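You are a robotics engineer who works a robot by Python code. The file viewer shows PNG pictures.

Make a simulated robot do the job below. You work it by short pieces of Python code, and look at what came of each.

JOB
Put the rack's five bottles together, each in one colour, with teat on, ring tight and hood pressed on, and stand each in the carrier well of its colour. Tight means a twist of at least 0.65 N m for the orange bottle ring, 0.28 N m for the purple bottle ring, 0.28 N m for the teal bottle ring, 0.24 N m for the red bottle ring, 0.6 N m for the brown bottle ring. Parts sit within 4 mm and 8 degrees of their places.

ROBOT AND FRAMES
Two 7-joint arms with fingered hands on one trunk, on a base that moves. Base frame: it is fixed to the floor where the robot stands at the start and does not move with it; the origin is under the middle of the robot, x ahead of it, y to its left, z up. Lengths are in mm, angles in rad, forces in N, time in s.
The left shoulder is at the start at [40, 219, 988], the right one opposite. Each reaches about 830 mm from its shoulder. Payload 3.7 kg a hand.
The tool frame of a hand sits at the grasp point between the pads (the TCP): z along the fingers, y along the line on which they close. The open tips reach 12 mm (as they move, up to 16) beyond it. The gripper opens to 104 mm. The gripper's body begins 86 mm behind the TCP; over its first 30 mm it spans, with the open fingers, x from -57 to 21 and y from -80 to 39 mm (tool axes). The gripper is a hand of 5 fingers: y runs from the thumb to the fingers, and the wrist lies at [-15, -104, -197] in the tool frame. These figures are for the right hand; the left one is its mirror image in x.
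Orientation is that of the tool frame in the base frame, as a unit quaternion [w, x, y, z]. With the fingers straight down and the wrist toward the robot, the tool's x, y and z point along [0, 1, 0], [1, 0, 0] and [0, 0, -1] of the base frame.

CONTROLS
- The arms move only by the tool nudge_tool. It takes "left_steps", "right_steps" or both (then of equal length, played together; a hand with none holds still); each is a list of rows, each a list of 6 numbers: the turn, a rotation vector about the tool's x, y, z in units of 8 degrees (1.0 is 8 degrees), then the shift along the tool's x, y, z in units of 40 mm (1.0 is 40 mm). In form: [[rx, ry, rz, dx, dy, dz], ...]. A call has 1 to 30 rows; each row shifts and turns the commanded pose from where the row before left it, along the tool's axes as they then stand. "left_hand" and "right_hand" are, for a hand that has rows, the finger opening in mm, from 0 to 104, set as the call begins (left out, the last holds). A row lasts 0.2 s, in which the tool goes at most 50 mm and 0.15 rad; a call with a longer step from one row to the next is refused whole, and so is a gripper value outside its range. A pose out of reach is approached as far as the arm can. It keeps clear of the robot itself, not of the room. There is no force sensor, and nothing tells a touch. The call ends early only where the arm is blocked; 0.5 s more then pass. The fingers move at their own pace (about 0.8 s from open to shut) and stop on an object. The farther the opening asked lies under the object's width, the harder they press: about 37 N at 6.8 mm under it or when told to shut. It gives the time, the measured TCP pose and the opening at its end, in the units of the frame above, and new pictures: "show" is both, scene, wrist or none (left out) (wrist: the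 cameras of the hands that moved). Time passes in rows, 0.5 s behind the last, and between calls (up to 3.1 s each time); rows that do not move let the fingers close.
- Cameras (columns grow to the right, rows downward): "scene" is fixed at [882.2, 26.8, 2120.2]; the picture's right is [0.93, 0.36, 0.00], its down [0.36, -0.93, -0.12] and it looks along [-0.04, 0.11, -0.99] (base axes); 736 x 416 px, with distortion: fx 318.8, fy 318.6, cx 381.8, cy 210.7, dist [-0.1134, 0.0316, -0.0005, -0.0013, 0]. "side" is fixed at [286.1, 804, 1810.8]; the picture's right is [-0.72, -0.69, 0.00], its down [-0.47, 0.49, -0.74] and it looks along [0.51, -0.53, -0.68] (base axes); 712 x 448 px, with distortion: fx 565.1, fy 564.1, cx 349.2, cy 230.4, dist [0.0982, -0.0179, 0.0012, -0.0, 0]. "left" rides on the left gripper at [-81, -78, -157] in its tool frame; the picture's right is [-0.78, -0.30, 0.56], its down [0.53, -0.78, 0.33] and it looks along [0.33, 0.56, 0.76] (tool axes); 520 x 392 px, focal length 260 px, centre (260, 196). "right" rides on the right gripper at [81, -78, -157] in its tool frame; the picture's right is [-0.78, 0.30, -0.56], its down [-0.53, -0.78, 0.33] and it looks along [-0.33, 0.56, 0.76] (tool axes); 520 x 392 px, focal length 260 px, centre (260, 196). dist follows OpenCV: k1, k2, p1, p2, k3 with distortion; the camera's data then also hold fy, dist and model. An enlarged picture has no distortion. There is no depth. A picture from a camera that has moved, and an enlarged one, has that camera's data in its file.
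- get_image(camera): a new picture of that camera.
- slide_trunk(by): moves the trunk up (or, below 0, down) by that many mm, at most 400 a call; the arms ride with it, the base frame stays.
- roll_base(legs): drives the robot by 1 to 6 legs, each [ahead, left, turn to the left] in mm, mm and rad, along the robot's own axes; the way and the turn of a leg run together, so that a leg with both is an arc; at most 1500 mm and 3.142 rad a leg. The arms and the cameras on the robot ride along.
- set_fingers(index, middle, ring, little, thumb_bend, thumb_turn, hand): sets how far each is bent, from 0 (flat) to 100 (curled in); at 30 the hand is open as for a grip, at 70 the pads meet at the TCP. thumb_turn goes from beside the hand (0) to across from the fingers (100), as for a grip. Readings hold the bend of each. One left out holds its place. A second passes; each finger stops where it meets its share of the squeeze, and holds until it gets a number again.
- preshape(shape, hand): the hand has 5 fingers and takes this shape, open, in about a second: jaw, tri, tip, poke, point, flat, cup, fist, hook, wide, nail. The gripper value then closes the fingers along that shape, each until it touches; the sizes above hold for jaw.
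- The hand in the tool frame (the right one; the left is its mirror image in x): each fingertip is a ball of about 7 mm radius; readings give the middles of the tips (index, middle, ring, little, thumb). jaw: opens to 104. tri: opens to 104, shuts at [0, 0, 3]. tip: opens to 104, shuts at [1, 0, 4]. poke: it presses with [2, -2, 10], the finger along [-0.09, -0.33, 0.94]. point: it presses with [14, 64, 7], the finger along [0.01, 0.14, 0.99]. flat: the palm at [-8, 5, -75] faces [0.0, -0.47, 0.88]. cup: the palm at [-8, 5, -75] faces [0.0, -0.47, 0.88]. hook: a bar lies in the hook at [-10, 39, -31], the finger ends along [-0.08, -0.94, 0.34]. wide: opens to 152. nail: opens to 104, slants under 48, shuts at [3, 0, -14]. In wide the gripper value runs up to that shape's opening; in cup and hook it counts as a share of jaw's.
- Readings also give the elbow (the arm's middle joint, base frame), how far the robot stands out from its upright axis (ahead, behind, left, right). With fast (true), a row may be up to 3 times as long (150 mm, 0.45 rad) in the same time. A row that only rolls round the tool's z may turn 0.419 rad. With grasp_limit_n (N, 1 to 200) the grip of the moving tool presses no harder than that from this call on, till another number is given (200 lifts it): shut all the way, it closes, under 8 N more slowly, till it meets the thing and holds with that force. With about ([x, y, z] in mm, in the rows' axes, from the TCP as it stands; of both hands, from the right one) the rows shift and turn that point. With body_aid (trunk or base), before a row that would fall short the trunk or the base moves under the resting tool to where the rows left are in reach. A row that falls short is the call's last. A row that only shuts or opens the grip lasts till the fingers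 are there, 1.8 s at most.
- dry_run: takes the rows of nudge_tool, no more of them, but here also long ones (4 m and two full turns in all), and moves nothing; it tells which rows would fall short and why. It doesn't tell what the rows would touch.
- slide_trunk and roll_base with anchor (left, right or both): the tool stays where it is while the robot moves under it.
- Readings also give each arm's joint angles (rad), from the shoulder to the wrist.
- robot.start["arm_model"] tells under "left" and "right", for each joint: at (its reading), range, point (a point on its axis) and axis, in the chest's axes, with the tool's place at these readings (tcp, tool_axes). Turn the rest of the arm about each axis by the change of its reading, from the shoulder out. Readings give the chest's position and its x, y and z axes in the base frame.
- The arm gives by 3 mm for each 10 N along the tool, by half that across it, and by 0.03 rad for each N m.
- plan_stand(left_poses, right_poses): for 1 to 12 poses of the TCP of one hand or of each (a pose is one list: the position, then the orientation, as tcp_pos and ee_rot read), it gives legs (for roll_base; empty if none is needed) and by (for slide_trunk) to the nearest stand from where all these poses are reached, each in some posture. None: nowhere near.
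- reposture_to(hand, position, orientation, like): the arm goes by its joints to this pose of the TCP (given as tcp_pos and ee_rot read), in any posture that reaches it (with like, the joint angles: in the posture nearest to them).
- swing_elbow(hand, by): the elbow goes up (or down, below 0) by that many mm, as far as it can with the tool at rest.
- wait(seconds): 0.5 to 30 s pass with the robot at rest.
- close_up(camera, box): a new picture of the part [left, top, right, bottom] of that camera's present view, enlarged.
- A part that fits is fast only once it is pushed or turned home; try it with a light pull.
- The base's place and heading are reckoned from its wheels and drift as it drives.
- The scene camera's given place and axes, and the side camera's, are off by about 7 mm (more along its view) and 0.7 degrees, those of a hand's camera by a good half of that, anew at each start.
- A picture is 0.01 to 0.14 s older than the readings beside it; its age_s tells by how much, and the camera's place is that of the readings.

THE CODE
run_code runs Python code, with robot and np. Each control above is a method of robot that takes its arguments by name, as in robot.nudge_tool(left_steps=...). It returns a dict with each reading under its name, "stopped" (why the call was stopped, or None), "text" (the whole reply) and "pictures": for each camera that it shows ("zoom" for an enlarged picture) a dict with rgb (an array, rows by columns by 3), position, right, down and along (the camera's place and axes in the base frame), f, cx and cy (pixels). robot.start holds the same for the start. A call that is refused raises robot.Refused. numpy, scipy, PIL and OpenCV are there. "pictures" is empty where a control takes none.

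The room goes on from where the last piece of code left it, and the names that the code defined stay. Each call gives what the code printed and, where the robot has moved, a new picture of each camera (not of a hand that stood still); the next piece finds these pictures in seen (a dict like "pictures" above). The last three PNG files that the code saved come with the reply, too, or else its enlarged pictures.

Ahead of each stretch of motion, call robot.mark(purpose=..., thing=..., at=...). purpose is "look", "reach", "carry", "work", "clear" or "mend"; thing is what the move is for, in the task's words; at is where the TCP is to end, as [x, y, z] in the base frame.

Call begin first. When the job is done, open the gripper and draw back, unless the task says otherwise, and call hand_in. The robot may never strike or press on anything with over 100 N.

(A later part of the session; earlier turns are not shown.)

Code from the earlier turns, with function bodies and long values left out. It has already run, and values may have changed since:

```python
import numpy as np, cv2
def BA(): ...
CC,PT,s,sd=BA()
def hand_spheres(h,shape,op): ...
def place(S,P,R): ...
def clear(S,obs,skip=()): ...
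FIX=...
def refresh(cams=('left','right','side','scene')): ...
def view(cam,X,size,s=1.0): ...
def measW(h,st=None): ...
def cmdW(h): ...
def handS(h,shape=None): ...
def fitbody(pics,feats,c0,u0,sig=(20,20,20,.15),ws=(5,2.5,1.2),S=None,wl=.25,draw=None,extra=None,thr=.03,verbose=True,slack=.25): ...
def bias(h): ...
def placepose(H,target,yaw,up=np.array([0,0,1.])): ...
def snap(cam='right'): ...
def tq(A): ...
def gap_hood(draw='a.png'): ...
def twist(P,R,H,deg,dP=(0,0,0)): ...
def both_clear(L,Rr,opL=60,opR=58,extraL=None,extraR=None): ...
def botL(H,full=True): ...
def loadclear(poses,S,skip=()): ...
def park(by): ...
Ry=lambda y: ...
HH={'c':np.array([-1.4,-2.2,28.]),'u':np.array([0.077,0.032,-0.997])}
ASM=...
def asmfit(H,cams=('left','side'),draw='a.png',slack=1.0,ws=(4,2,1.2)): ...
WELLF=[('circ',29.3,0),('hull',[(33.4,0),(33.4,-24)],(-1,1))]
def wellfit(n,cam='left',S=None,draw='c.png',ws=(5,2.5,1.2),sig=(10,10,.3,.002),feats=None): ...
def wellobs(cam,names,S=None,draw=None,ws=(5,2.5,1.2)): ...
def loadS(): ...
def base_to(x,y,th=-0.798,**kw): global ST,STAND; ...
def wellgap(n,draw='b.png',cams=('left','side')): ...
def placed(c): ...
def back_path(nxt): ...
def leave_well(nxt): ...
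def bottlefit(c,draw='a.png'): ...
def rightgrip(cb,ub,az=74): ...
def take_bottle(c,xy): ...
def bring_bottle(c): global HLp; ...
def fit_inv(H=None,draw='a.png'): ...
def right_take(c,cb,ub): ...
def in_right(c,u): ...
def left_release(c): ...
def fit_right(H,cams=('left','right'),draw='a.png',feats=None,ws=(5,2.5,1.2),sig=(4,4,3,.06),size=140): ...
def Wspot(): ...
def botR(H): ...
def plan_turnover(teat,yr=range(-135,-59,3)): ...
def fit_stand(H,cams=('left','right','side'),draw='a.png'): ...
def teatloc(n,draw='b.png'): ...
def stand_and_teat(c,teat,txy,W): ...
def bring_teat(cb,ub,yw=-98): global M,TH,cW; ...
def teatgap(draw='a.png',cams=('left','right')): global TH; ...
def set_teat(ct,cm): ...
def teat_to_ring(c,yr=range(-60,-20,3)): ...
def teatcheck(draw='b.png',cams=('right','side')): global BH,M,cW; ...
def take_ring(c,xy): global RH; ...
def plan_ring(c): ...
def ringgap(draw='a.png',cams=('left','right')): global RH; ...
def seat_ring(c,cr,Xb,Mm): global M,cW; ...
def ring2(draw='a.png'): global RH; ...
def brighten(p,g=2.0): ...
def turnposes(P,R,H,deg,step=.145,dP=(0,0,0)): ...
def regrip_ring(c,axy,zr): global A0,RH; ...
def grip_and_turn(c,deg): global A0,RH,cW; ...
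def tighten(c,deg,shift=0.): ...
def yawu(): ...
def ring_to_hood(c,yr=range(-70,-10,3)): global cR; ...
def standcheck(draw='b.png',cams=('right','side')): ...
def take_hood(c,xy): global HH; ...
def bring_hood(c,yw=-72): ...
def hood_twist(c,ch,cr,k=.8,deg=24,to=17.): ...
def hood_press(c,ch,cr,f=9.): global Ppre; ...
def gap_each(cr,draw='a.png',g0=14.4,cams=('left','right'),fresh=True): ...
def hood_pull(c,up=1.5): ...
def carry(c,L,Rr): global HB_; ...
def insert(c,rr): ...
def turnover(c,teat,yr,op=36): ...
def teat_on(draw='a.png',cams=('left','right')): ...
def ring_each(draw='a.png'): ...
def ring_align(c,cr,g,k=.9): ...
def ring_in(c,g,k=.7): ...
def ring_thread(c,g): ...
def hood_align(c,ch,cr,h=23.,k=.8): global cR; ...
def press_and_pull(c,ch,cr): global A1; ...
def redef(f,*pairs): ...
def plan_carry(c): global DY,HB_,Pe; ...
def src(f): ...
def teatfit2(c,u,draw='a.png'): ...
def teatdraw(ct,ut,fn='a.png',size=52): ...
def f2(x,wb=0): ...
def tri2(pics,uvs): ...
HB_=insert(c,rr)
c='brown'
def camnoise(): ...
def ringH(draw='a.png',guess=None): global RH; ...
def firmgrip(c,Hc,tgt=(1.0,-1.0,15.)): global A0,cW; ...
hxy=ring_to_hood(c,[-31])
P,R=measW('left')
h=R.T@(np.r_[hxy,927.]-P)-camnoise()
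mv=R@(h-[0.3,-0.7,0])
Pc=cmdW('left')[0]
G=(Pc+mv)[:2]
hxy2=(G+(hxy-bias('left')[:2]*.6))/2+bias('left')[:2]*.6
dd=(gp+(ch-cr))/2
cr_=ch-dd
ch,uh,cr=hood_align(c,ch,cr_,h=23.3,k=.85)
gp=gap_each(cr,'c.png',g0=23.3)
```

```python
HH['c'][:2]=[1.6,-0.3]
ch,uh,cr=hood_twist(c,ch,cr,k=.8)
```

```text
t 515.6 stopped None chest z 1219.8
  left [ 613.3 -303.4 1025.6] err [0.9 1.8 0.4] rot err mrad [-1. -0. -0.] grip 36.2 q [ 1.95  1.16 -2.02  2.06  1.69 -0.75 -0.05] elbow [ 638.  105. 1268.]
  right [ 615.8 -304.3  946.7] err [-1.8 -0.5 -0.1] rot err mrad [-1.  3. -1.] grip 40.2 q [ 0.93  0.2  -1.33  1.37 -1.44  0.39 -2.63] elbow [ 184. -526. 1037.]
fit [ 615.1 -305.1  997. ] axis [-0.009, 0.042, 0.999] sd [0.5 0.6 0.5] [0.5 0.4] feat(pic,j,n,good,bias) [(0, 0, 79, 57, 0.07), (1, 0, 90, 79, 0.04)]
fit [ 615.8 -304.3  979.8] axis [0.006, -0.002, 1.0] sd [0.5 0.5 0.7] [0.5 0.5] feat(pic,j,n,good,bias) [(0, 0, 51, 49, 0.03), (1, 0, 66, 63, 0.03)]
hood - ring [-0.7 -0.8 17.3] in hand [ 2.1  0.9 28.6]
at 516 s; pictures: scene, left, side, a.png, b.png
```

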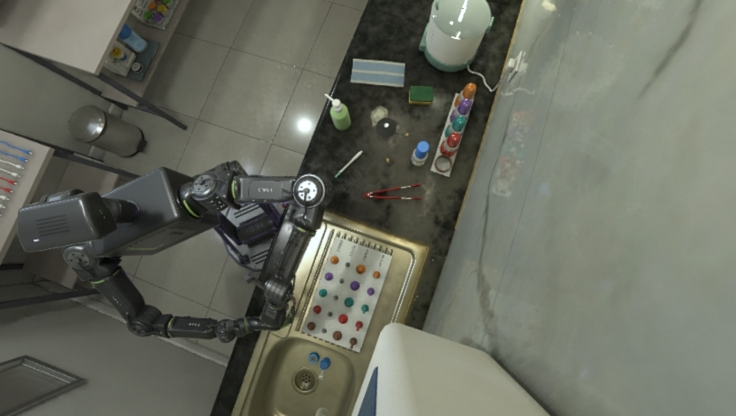

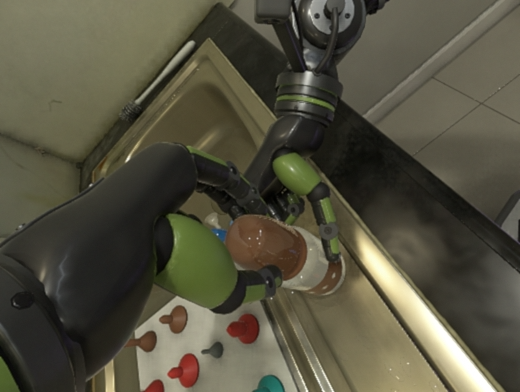

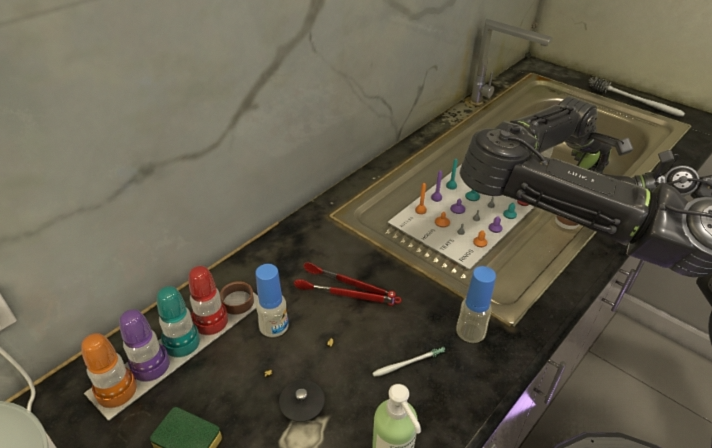

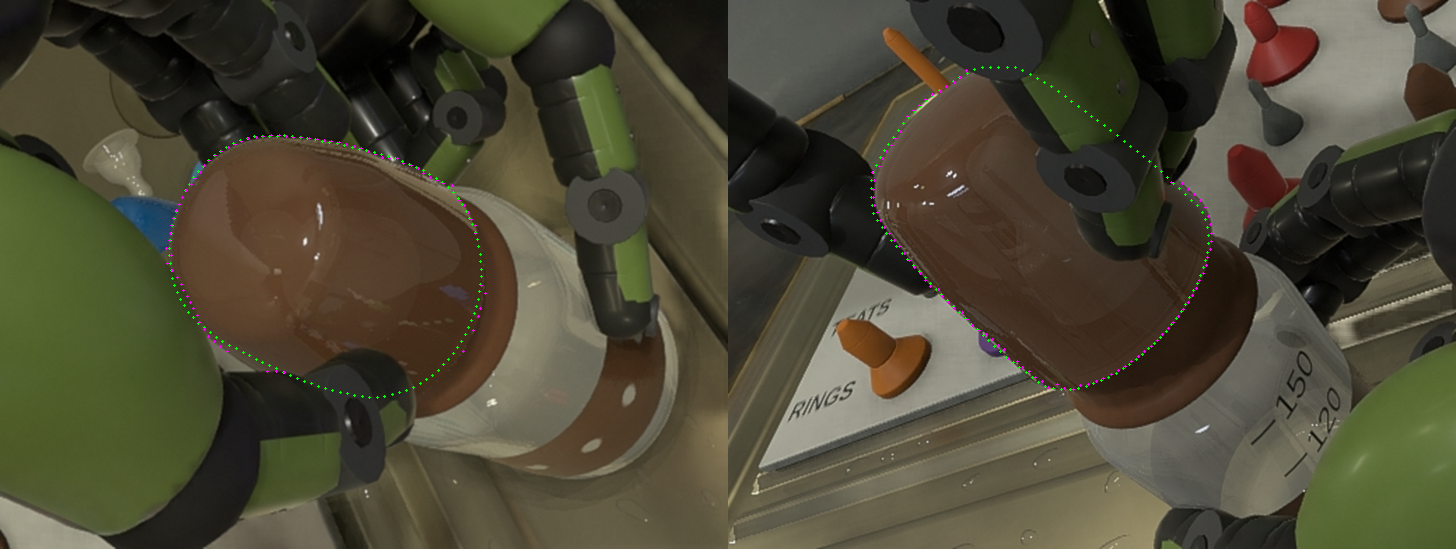

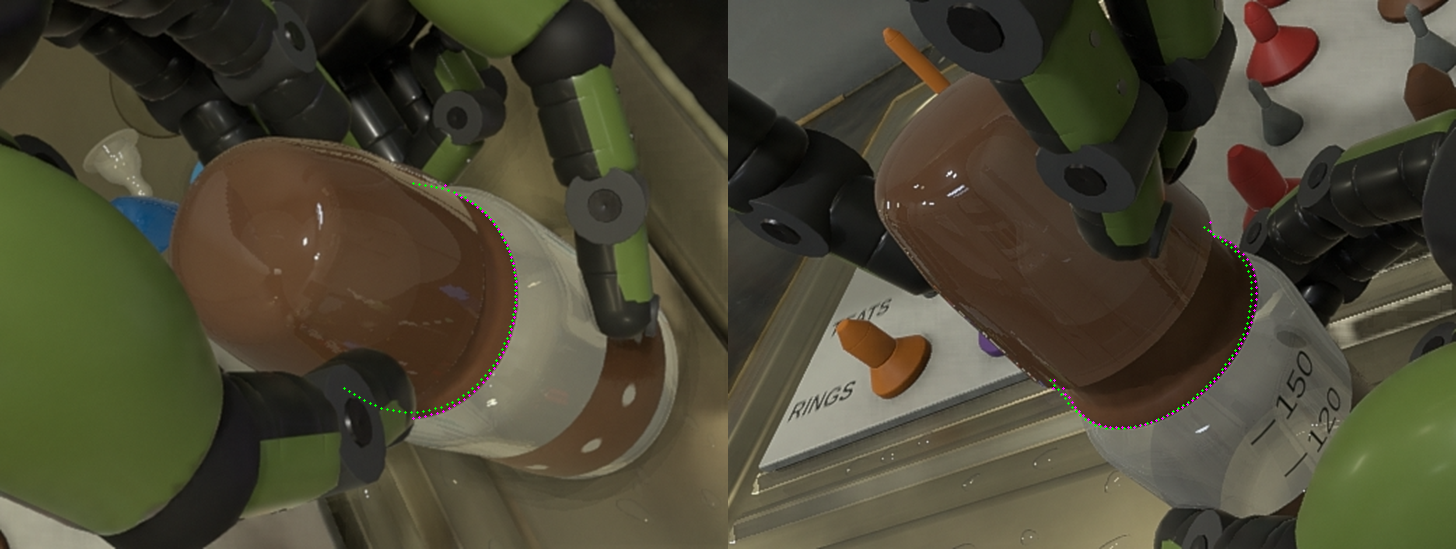

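```python
A1=snap(); z0=HH['c'][2]; b0=bias('left')[2]
ch,uh,cr=hood_press(c,ch,cr,12.5); gp=gap_each(cr,'c.png'); slip=z0-HH['c'][2]; print('slip %.1f'%slip, 'press N',(bias('left')[2]-b0)/.3, Ppre)
```

```text
t 517.0 stopped None chest z 1221.8
  left [ 612.7 -304.8 1020.5] err [ 0.3  0.4 10.6] rot err mrad [-5. -4. -0.] grip 32.8 q [ 1.94  1.15 -2.02  2.05  1.67 -0.73 -0.05] elbow [ 639.   99. 1266.]
  right [ 615.7 -304.1  946.7] err [-1.9 -0.3 -0.1] rot err mrad [-3.  4.  1.] grip 40.2 q [ 0.93  0.2  -1.33  1.36 -1.44  0.4  -2.64] elbow [ 185. -524. 1037.]
fit [ 615.6 -305.1  993.8] axis [0.002, 0.032, 0.999] sd [0.5 0.6 0.5] [0.5 0.5] feat(pic,j,n,good,bias) [(0, 0, 69, 58, 0.05), (1, 0, 88, 80, -0.03)]
fit [ 615.3 -303.9  980. ] axis [0.005, -0.0, 1.0] sd [0.5 0.5 0.7] [0.5 0.5] feat(pic,j,n,good,bias) [(0, 0, 53, 48, 0.02), (1, 0, 65, 59, 0.02)]
hood - ring [ 0.4 -1.2 13.8] in hand [ 2.9 -0.7 26.7]
left gap if coaxial 15.37 sideways 0.88
right gap if coaxial 14.35 sideways 0.13
joint [-0.58 -0.7  15.06]
slip 1.9 press N 34.22337376077129 [ 612.398 -305.191 1022.352]
at 517 s; pictures: scene, left, side, a.png, b.png, c.png
```

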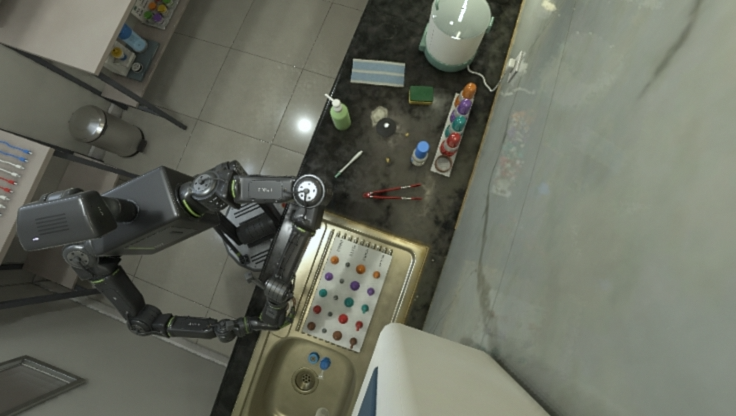

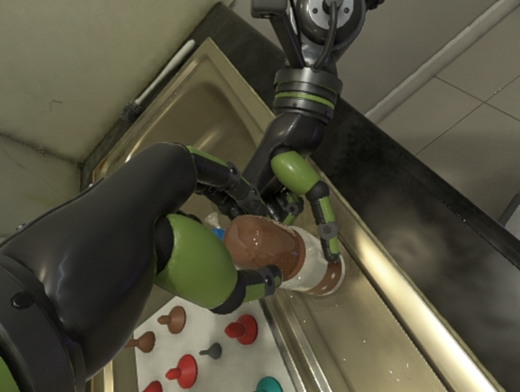

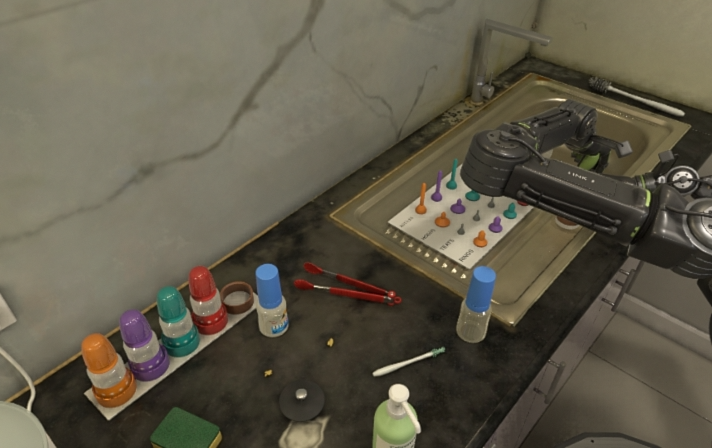

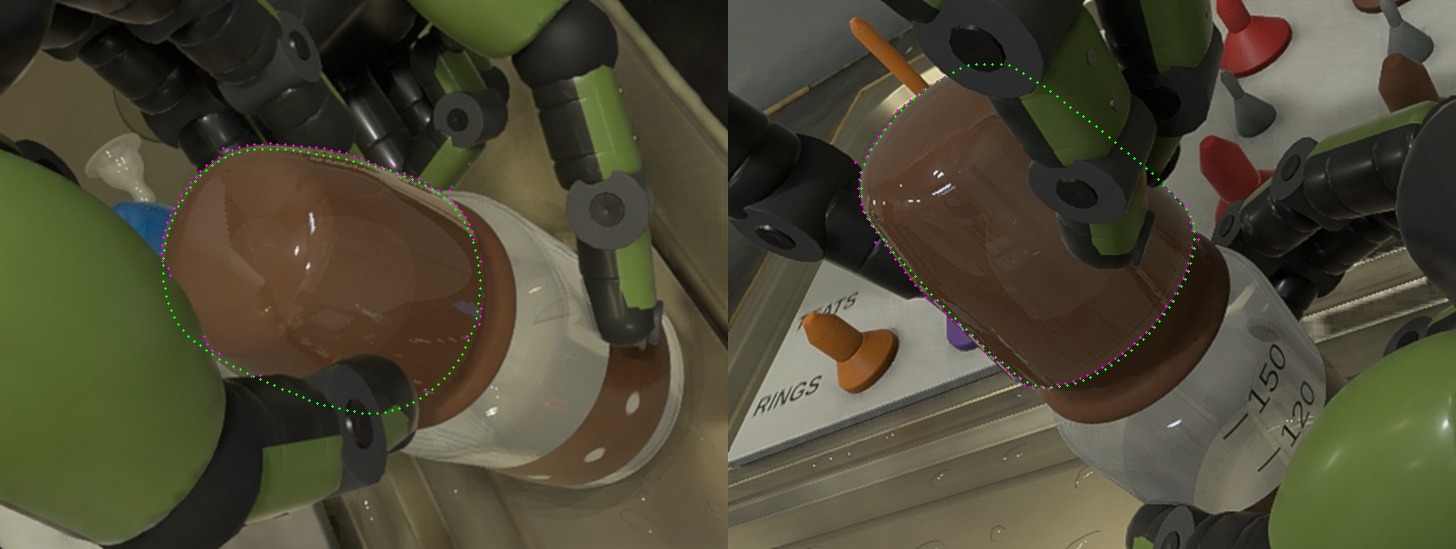

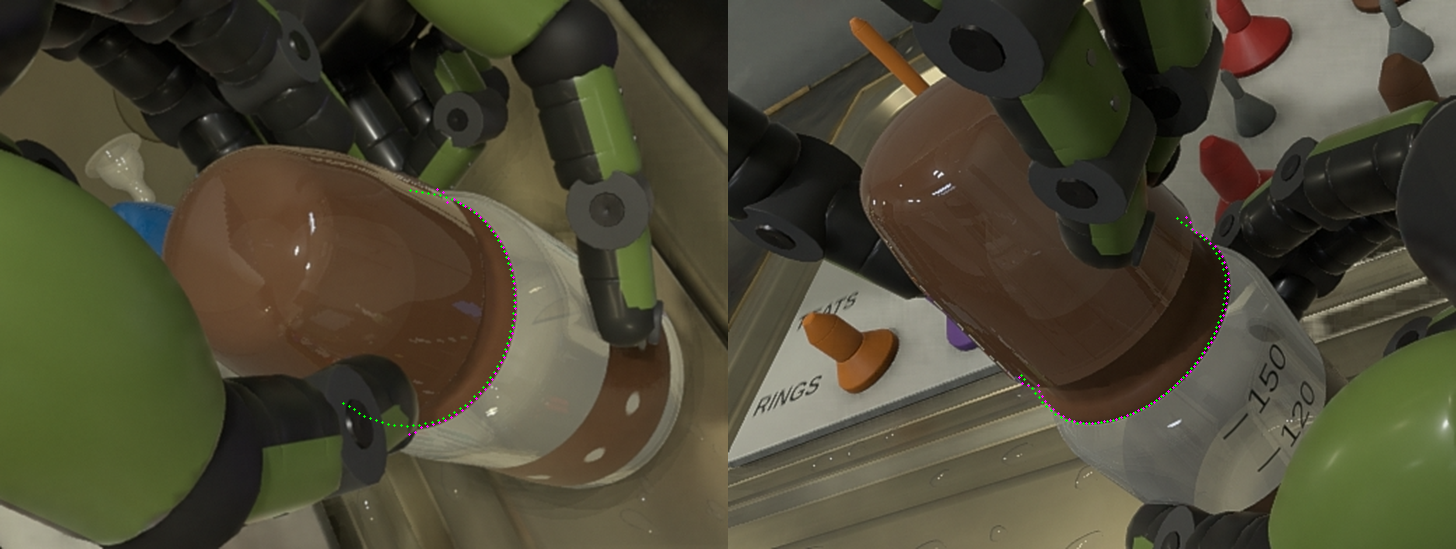

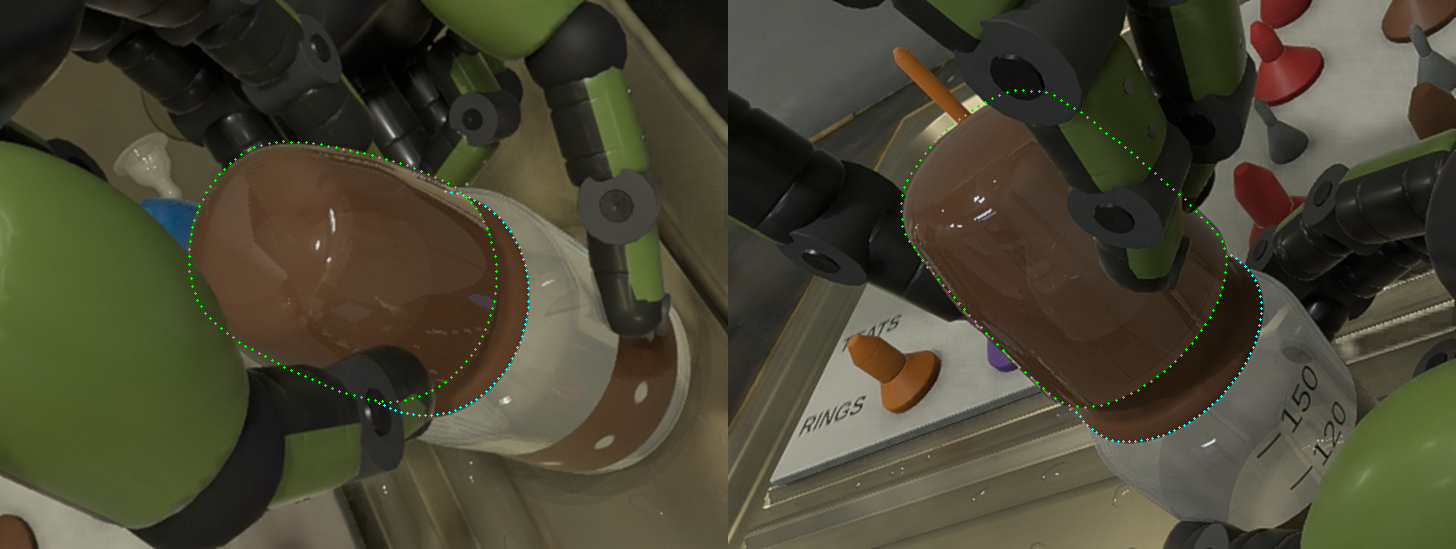

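```python
ch,uh,cr=hood_pull(c,3.0); print('pull about %.0f N'%((b0-bias('left')[2])/.3))
```

```text
t 518.3 stopped None chest z 1220.7
  left [ 612.7 -305.2 1023.7] err [ 0.3  0.  -1.7] rot err mrad [ 5. -1. -0.] grip 31.3 q [ 1.94  1.16 -2.01  2.06  1.68 -0.75 -0.05] elbow [ 637.  101. 1265.]
  right [ 616.6 -304.4  948.2] err [-1.  -0.6  1.4] rot err mrad [-0. -1. -2.] grip 40.5 q [ 0.93  0.2  -1.33  1.38 -1.44  0.39 -2.63] elbow [ 183. -524. 1037.]
fit [ 616.2 -303.9  995.7] axis [0.014, 0.018, 1.0] sd [0.5 0.6 0.5] [0.5 0.5] feat(pic,j,n,good,bias) [(0, 0, 67, 51, 0.01), (1, 0, 87, 75, -0.01)]
fit [ 616.3 -302.9  981.1] axis [0.006, 0.001, 1.0] sd [0.5 0.5 0.7] [0.5 0.5] feat(pic,j,n,good,bias) [(0, 0, 53, 50, 0.03), (1, 0, 65, 60, 0.04)]
hood - ring [-0.1 -1.  14.6] in hand [ 3.5 -2.1 28. ]
left gap if coaxial 15.72 sideways 0.89
right gap if coaxial 14.49 sideways 0.07
joint [-0.61 -0.72 15.28]
right gives [-1.01 -3.17  0.48 -0.2   0.13  0.75]
pull about 7 N
at 518 s; pictures: scene, left, side, a.png, b.png, c.png
```

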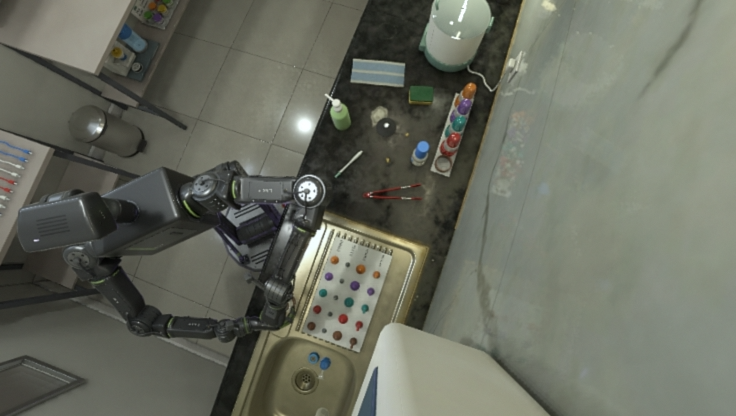

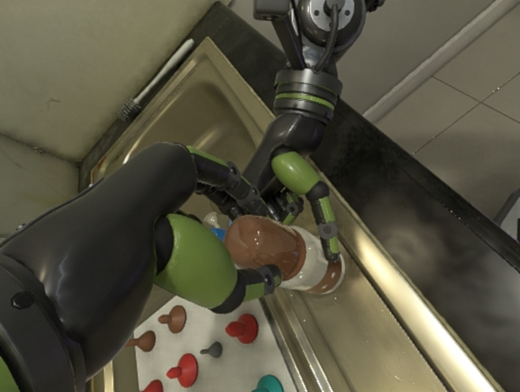

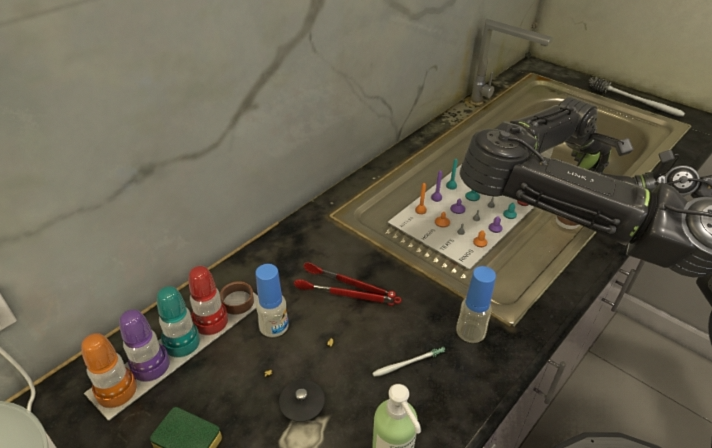

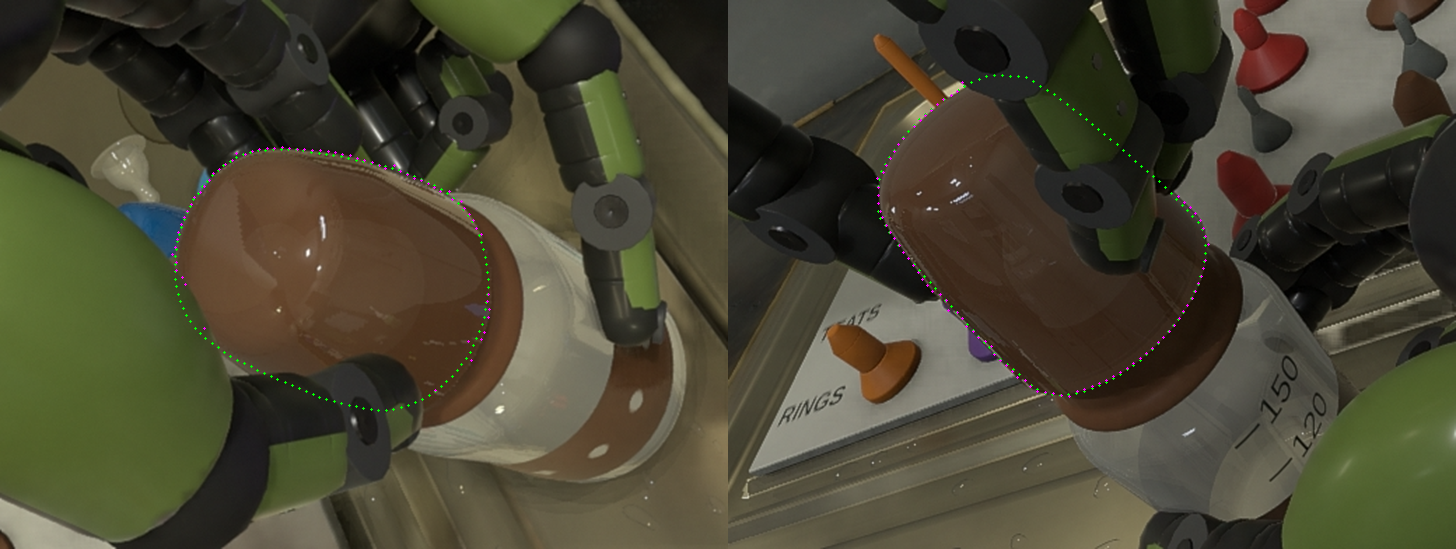

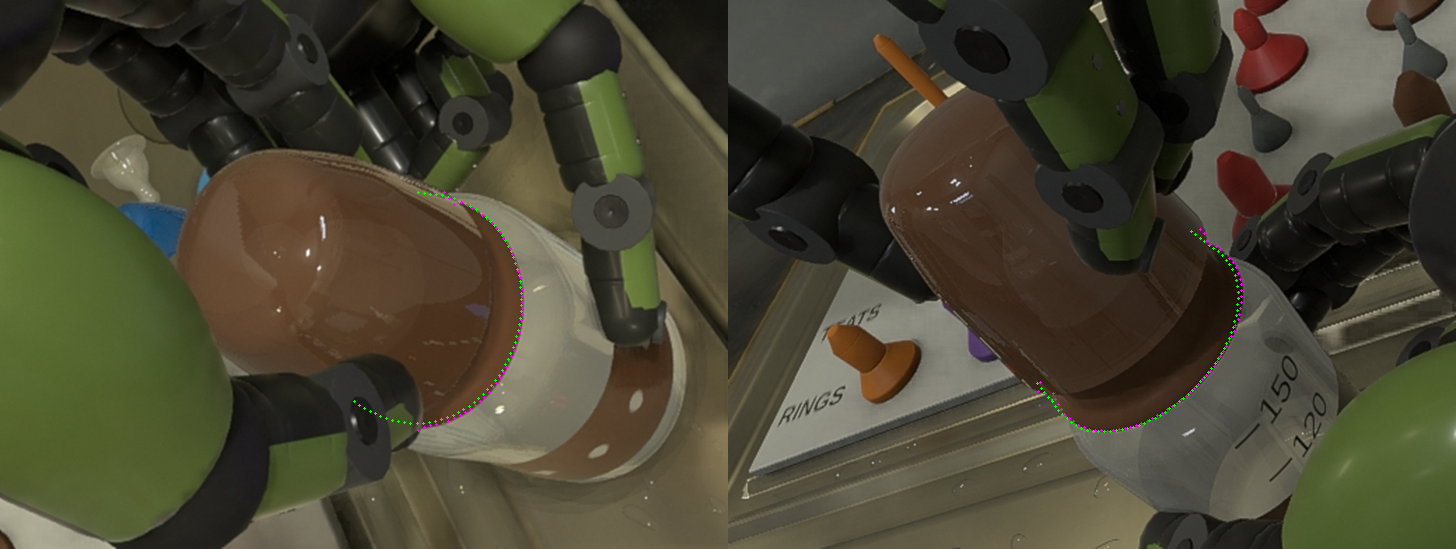

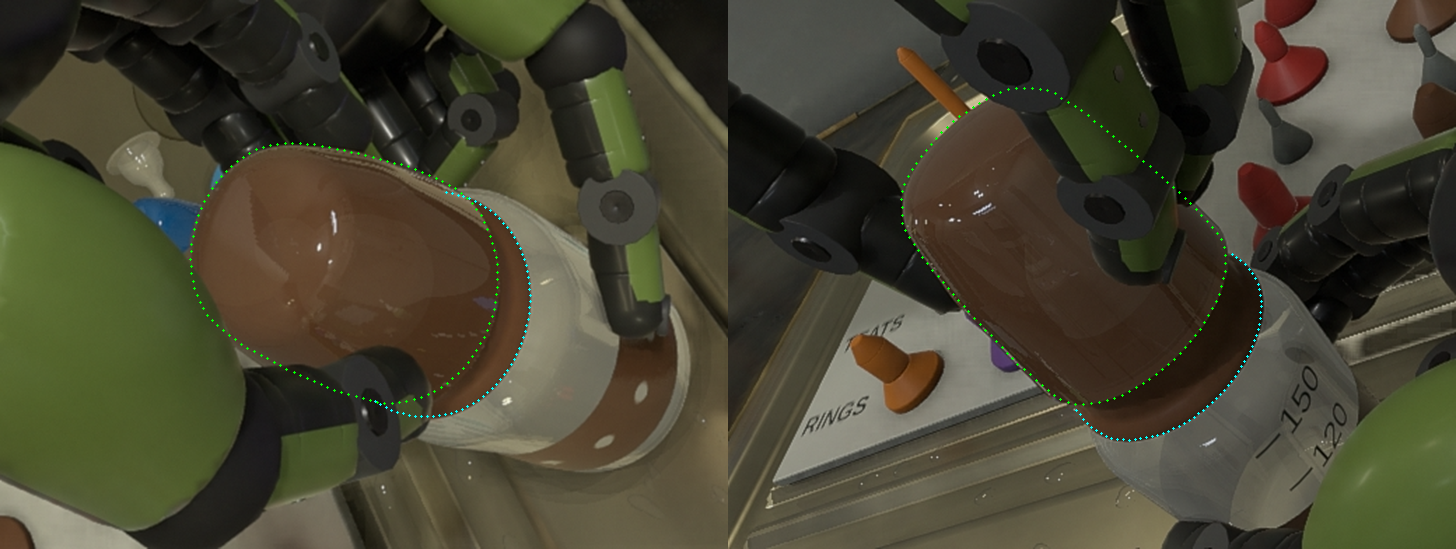

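```python
L,Rr=plan_carry(c)
print([np.round(p[0]).tolist() for p in L]); print([np.round(p[0]).tolist() for p in Rr], DY)
w=PT['Wbrown']
for y in (-30,-20,-10,0,10,20,30,40):
    Pe_,Re_=placepose(HB_,np.r_[w[:2],907.],y)
    print(y,[(op,)+tuple(clear(place(hand_spheres('left','tri',op),Pe_,Re_),{k:FIX[k]})[0] for k in ('blueA','placed_red')) for op in (32,60,76)])
```

```text
left 26 rows; clear (124.1, 'rpeg_brown', 0) over top 109 arm 65.1 ik err 0.000 margin 0.41 q [ 2.18  1.52 -1.92  0.72  1.3  -1.12  0.15] elbow [ 590.  188. 1235.]
right 9 rows; clear (46.3, 'rpeg_brown', 0) over top 11 arm 523.3 ik err 0.000 margin 0.32 q [ 1.05  0.37 -1.2   1.47 -1.3   0.58 -2.64] elbow [ 151. -578. 1077.]
between hands min 7 at 0 [7, 7, 8, 12, 21, 31, 44, 71, 107, 141, 176, 212]
load clear (37.2, 'rpeg_orange') at 13
dry: every row is in reach
0 right (473.4, 'blueB') left (139.5, 'blueA') arm (93.8, 'blueB')
42 right (431.8, 'blueB') left (104.6, 'blueA') arm (103.6, 'blueB')
84 right (390.2, 'blueB') left (73.6, 'blueA') arm (120.8, 'blueB')
125 right (348.7, 'blueB') left (50.3, 'blueA') arm (98.9, 'soap')
167 right (307.1, 'blueB') left (30.3, 'placed_red') arm (82.1, 'soap')
[[612.0, -305.0, 1025.0], [612.0, -305.0, 1025.0], [612.0, -305.0, 1025.0], [612.0, -305.0, 1030.0], [612.0, -305.0, 1043.0], [612.0, -305.0, 1060.0], [614.0, -302.0, 1078.0], [623.0, -284.0, 1091.0], [639.0, -253.0, 1102.0], [657.0, -221.0, 1110.0], [676.0, -189.0, 1112.0], [695.0, -156.0, 1112.0], [715.0, -124.0, 1112.0], [734.0, -92.0, 1112.0], [755.0, -60.0, 1112.0], [779.0, -32.0, 1111.0], [807.0, -7.0, 1109.0], [835.0, 19.0, 1108.0], [863.0, 44.0, 1106.0], [891.0, 69.0, 1105.0], [916.0, 96.0, 1102.0], [939.0, 124.0, 1100.0], [960.0, 154.0, 1097.0], [974.0, 187.0, 1093.0], [982.0, 213.0, 1091.0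], [984.0, 222.0, 1090.0]]
[[618.0, -304.0, 947.0], [618.0, -304.0, 947.0], [616.0, -310.0, 950.0], [611.0, -326.0, 960.0], [607.0, -342.0, 971.0], [603.0, -356.0, 987.0], [599.0, -370.0, 1005.0], [595.0, -383.0, 1022.0], [594.0, -388.0, 1029.0]] 167.09105659245228
-30 [(32, 27.4, 29.4), (60, 23.9, 29.4), (76, 21.7, 29.4)]
-20 [(32, 22.9, 25.3), (60, 17.6, 25.3), (76, 14.4, 25.3)]
-10 [(32, 19.8, 22.1), (60, 13.1, 22.1), (76, 8.9, 22.1)]
0 [(32, 18.5, 20.1), (60, 10.8, 20.1), (76, 6.1, 20.1)]
10 [(32, 18.9, 19.0), (60, 11.3, 19.0), (76, 6.5, 19.0)]
20 [(32, 21.0, 16.5), (60, 14.4, 16.5), (76, 10.2, 16.5)]
30 [(32, 24.8, 11.8), (60, 19.7, 11.8), (76, 16.3, 11.8)]
40 [(32, 29.9, 8.7), (60, 26.5, 8.7), (76, 24.0, 8.7)]
at 518 s; pictures: scene, side
```

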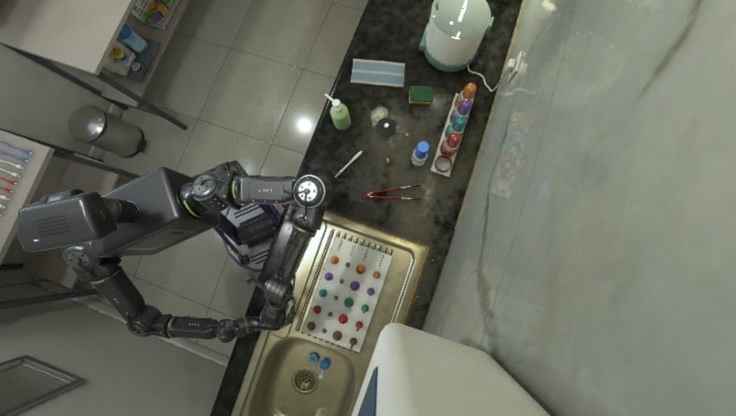

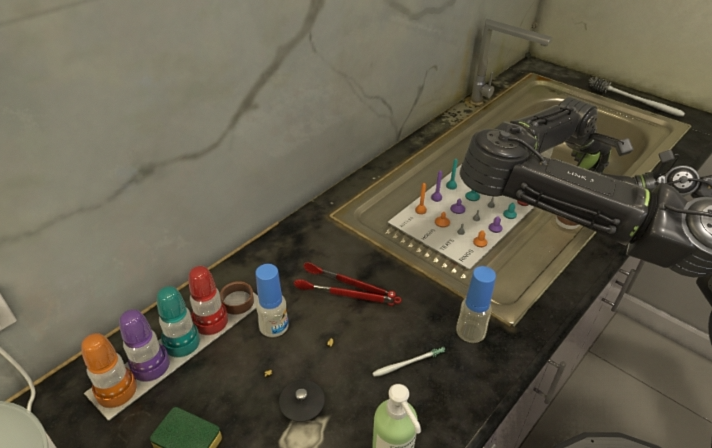

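```python
carry(c,L,Rr)
HB_=asmfit(HB_,('left','side'),'a.png'); rr=wellgap('W'+c)
```

```text
t 525.2 stopped None chest z 1222.3
  left [ 984.4  221.7 1091.7] err [ 0.5 -0.1  1.7] rot err mrad [ 1. -1. -3.] grip 31.6 q [ 2.07  1.52 -1.78  0.72  1.28 -1.13  0.15] elbow [ 589.  194. 1236.]
  right [ 594.7 -387.8 1030.7] err [1.1 0.1 1.7] rot err mrad [2. 2. 0.] grip 77.4 q [ 1.04  0.38 -1.2   1.47 -1.31  0.58 -2.63] elbow [ 149. -571. 1078.]
fit [984.5 225.2 964.8] axis [0.006, -0.008, 1.0] sd [0.7 0.7 0.6] [0.1 0.1] feat(pic,j,n,good,bias) [(0, 0, 23, 23, -0.05), (0, 1, 24, 12, -0.5), (0, 2, 22, 11, 0.14), (0, 3, 96, 66, 0.21), (0, 4, 20, 14, 0.21), (1, 0, 31, 31, -0.17), (1, 1, 31, 29, -0.23), (1, 2, 34, 22, 0.04), (1, 3, 87, 50, 0.28), (1, 4, 18, 14, 0.16)]
in hand [  3.   -0.3 126.9] [-0.006  0.012 -1.   ] hood [ 2.4  0.9 26.9]
base [160.4, 35.8, -0.784]
t 527.3 stopped None chest z 1221.3
  left [ 982.2  389.  1092. ] err [-0.1 -0.3 -0.6] rot err mrad [-2. -1. -0.] grip 32.4 q [ 2.07  1.52 -1.78  0.72  1.28 -1.13  0.15] elbow [ 589.  363. 1237.]
  right [ 589.9 -221.8 1029.8] err [-1.2 -1.1 -1.5] rot err mrad [ 1.  1. -0.] grip 77.4 q [ 1.04  0.38 -1.2   1.47 -1.31  0.58 -2.63] elbow [ 147. -406. 1077.]
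fit [983.6 389.2 966.2] axis [-0.005, -0.008, 1.0] sd [0.7 0.7 0.6] [0.1 0.1] feat(pic,j,n,good,bias) [(0, 0, 23, 23, 0.01), (0, 1, 24, 8, -0.63), (0, 2, 22, 12, 0.19), (0, 3, 97, 77, 0.08), (0, 4, 18, 15, 0.11), (1, 0, 31, 31, -0.08), (1, 1, 31, 25, -0.26), (1, 2, 34, 23, -0.2), (1, 3, 80, 47, 0.3), (1, 4, 19, 13, 0.07)]
in hand [ -0.3   0.8 125.8] [-0.004 -0.001 -1.   ] hood [-0.8  0.7 25.8]
left bottle base [982.  390.3 966.2] well [980.8 412.3 932. ] bottle-well [  1.2 -22.   34.2]
side bottle base [985.2 388.6 966.2] well [982.2 409.3 932. ] bottle-well [  3.  -20.7  34.3]
at 527 s; pictures: scene, right, left, side, a.png, b.png
```

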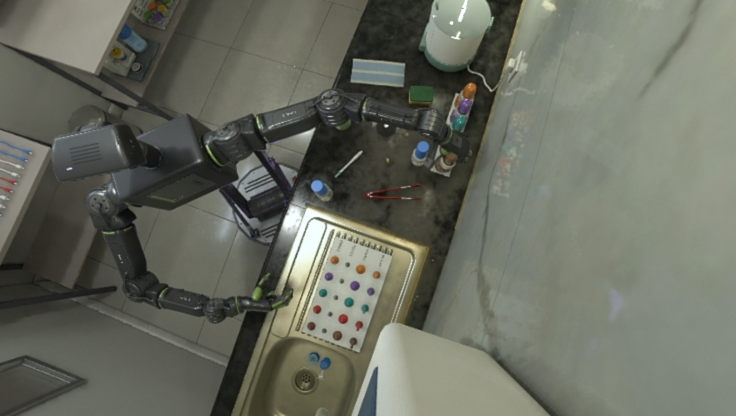

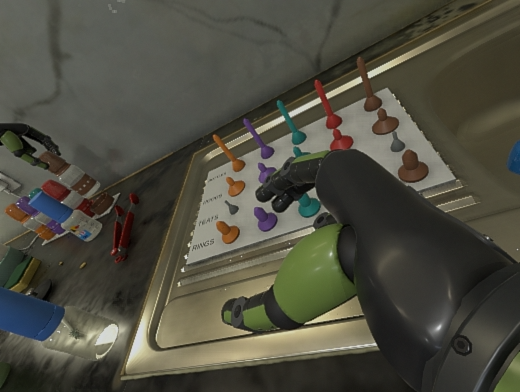

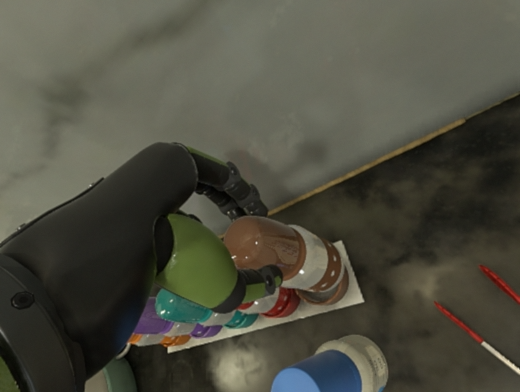

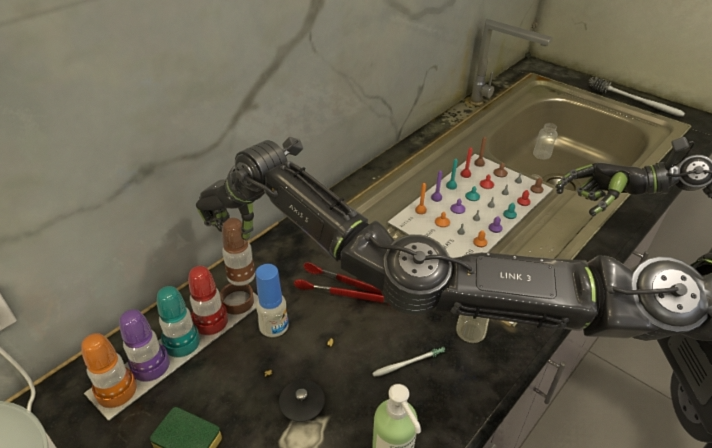

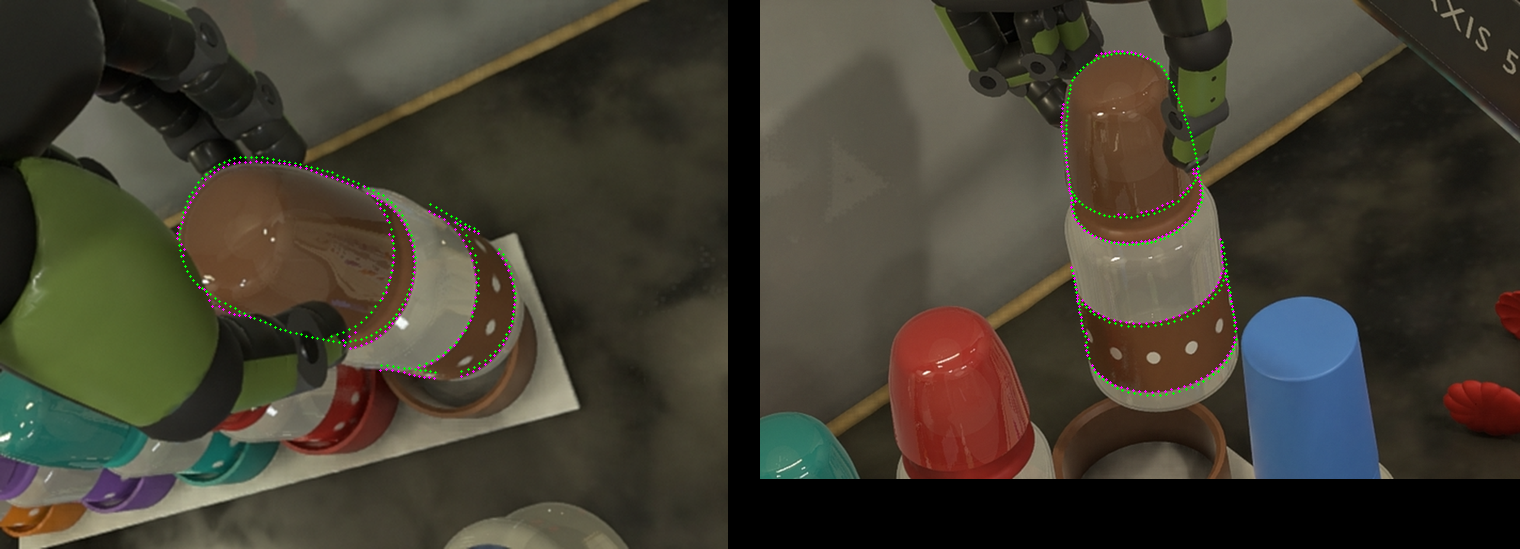

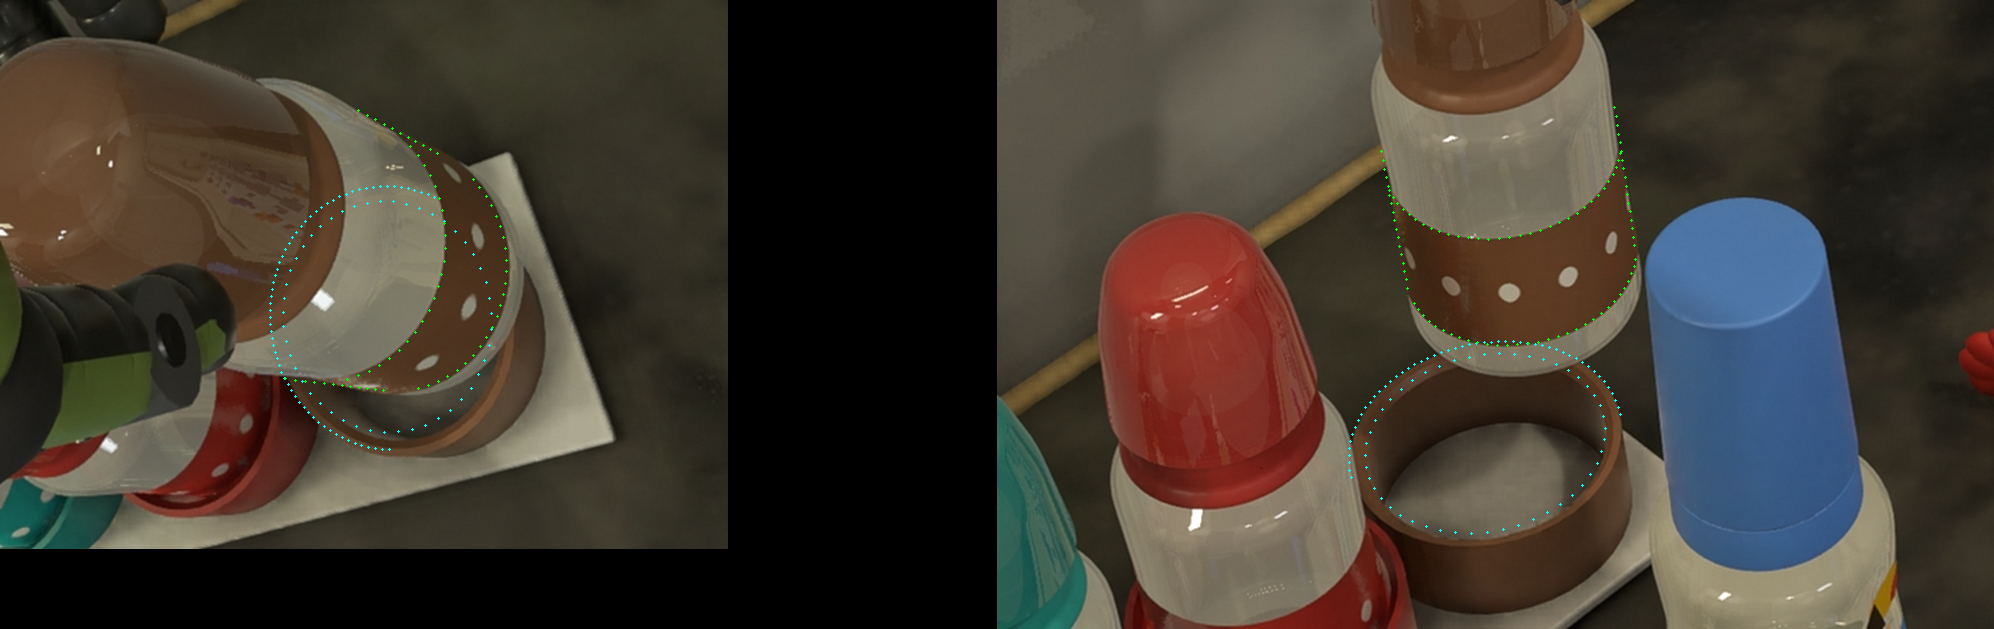

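```python
P,R=measW('left'); c0=P+R@HB_['c']; u0=R@HB_['u']; S=handS('left')
p=view('left',(PT['Wbrown']+c0+u0*40)/2,130,1.4)
cb,ub=fitbody([p],ASM[:3],c0,u0,sig=(3,3,.5,.003),S=S,ws=(3,1.5,1.2))
Sb=np.vstack([S,[[*(cb+ub*s),26.5] for s in range(14,90,6)],[[*(cb+ub*4+[18*np.cos(a),18*np.sin(a),0]),9] for a in np.arange(0,6.28,.4)]])
FT=[('circ',29.3,0),('hull',[(33.4,0),(33.4,-24)],(-1,1)),('arc',33.4,-.3)]; print(WELLF)
res=[]
for dx in (-3,-1,1):
    for dy in (-2,0,2):
        cw,_=fitbody([p],FT,PT['Wbrown']+[dx,dy,0],[0,0,1],sig=(4,4,.3,.002),S=Sb,ws=(1.5,1.2),verbose=True); res.append(cw)
print([(cb-r).round(1).tolist() for r in res])
```

```text
fit [981.9 390.3 966.2] axis [-0.004, -0.005, 1.0] sd [0.3 0.4 0.5] [0.2 0.2] feat(pic,j,n,good,bias) [(0, 0, 24, 17, 0.38), (0, 1, 24, 18, -0.21), (0, 2, 23, 10, -0.25)]
[('circ', 29.3, 0), ('hull', [(33.4, 0), (33.4, -24)], (-1, 1))]
fit [979.1 408.7 932. ] axis [0.0, -0.0, 1.0] sd [0.3 0.4 0.3] [0.1 0.1] feat(pic,j,n,good,bias) [(0, 0, 16, 8, 0.43), (0, 1, 18, 9, 0.02), (0, 2, 5, 3, -0.45)]
fit [979.  411.2 932. ] axis [-0.0, -0.0, 1.0] sd [0.3 0.3 0.3] [0.1 0.1] feat(pic,j,n,good,bias) [(0, 0, 16, 9, 0.37), (0, 1, 20, 20, -0.04), (0, 2, 13, 13, -0.01)]
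fit [979.  411.2 932. ] axis [-0.0, -0.0, 1.0] sd [0.3 0.3 0.3] [0.1 0.1] feat(pic,j,n,good,bias) [(0, 0, 16, 9, 0.37), (0, 1, 20, 20, -0.04), (0, 2, 13, 13, -0.01)]
fit [980.1 409.3 932. ] axis [-0.0, -0.0, 1.0] sd [0.3 0.3 0.3] [0.1 0.1] feat(pic,j,n,good,bias) [(0, 0, 13, 6, 0.34), (0, 1, 17, 15, 0.0), (0, 2, 10, 5, -0.06)]
fit [981.  410.6 932. ] axis [-0.0, -0.0, 1.0] sd [0.3 0.4 0.3] [0.1 0.1] feat(pic,j,n,good,bias) [(0, 0, 8, 2, 1.15), (0, 1, 19, 13, 0.07), (0, 2, 13, 7, -0.02)]
fit [980.6 412.7 932. ] axis [0.0, 0.0, 1.0] sd [0.3 0.4 0.3] [0.1 0.1] feat(pic,j,n,good,bias) [(0, 0, 9, 3, -0.29), (0, 1, 19, 10, 0.08), (0, 2, 12, 11, -0.05)]
fit [982.2 408.5 932. ] axis [-0.0, 0.0, 1.0] sd [0.3 0.4 0.3] [0.1 0.1] feat(pic,j,n,good,bias) [(0, 0, 6, 3, 0.37), (0, 1, 15, 12, -0.02), (0, 2, 14, 6, -0.3)]
fit [983.1 411.3 932. ] axis [-0.0, 0.0, 1.0] sd [0.3 0.4 0.3] [0.1 0.1] feat(pic,j,n,good,bias) [(0, 0, 3, 1, -0.51), (0, 1, 14, 8, -0.32), (0, 2, 12, 11, 0.11)]
fit [982.1 413.  932. ] axis [0.0, 0.0, 1.0] sd [0.3 0.4 0.3] [0.1 0.1] feat(pic,j,n,good,bias) [(0, 0, 6, 4, 0.15), (0, 1, 17, 10, -0.01), (0, 2, 12, 11, -0.04)]
[[2.8, -18.4, 34.2], [2.9, -20.9, 34.2], [2.9, -20.9, 34.2], [1.8, -19.0, 34.2], [1.0, -20.3, 34.2], [1.4, -22.3, 34.2], [-0.3, -18.2, 34.2], [-1.1, -21.0, 34.2], [-0.2, -22.7, 34.2]]
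at 527 s; pictures: 1878_zoom.png
```

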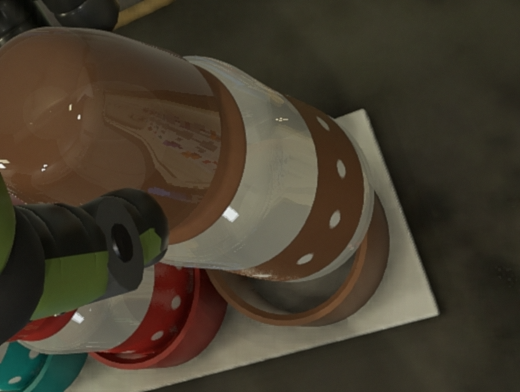

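```python
rr=[(np.array([2.9,-20.9,34.2]),None),rr[1]]
HB_=insert(c,rr)
```

```text
left 9 rows; clear (14.8, 'placed_red', 8) over top 116 arm 68.2 ik err 0.001 margin 0.62 q [ 1.92  1.54 -1.89  0.67  1.49 -0.95  0.1 ] elbow [ 585.  362. 1223.]
left 1 rows; clear (3.0, 'blueA', 0) over top 116 arm 68.3 ik err 0.000 margin 0.64 q [ 1.92  1.54 -1.89  0.67  1.49 -0.95  0.1 ] elbow [ 585.  362. 1223.]
load clear (11.9, 'placed_red') at 3
dry: every row is in reach
t 529.7 stopped None chest z 1221.6
  left [ 979.7  409.2 1032.6] err [-0.3 -1.9 -0.1] rot err mrad [-4.  0. -3.] grip 32.5 q [ 1.88  1.54 -1.85  0.66  1.5  -0.95  0.09] elbow [ 583.  368. 1226.]
fit [980.4 410.4 908.3] axis [-0.009, 0.004, 1.0] sd [0.7 0.7 0.6] [0.1 0.1] feat(pic,j,n,good,bias) [(0, 0, 23, 10, -0.37), (0, 1, 24, 13, -0.35), (0, 2, 23, 10, 0.1), (0, 3, 92, 70, 0.08), (0, 4, 14, 13, 0.21), (1, 0, 10, 4, -0.47), (1, 1, 31, 25, -0.28), (1, 2, 33, 14, -0.24), (1, 3, 65, 51, 0.27), (1, 4, 27, 26, -0.02)]
in hand [  1.9   1.2 124.3] [-0.001 -0.011 -1.   ] hood [ 1.8  0.1 24.3]
at 530 s; pictures: scene, left, side, a.png
```

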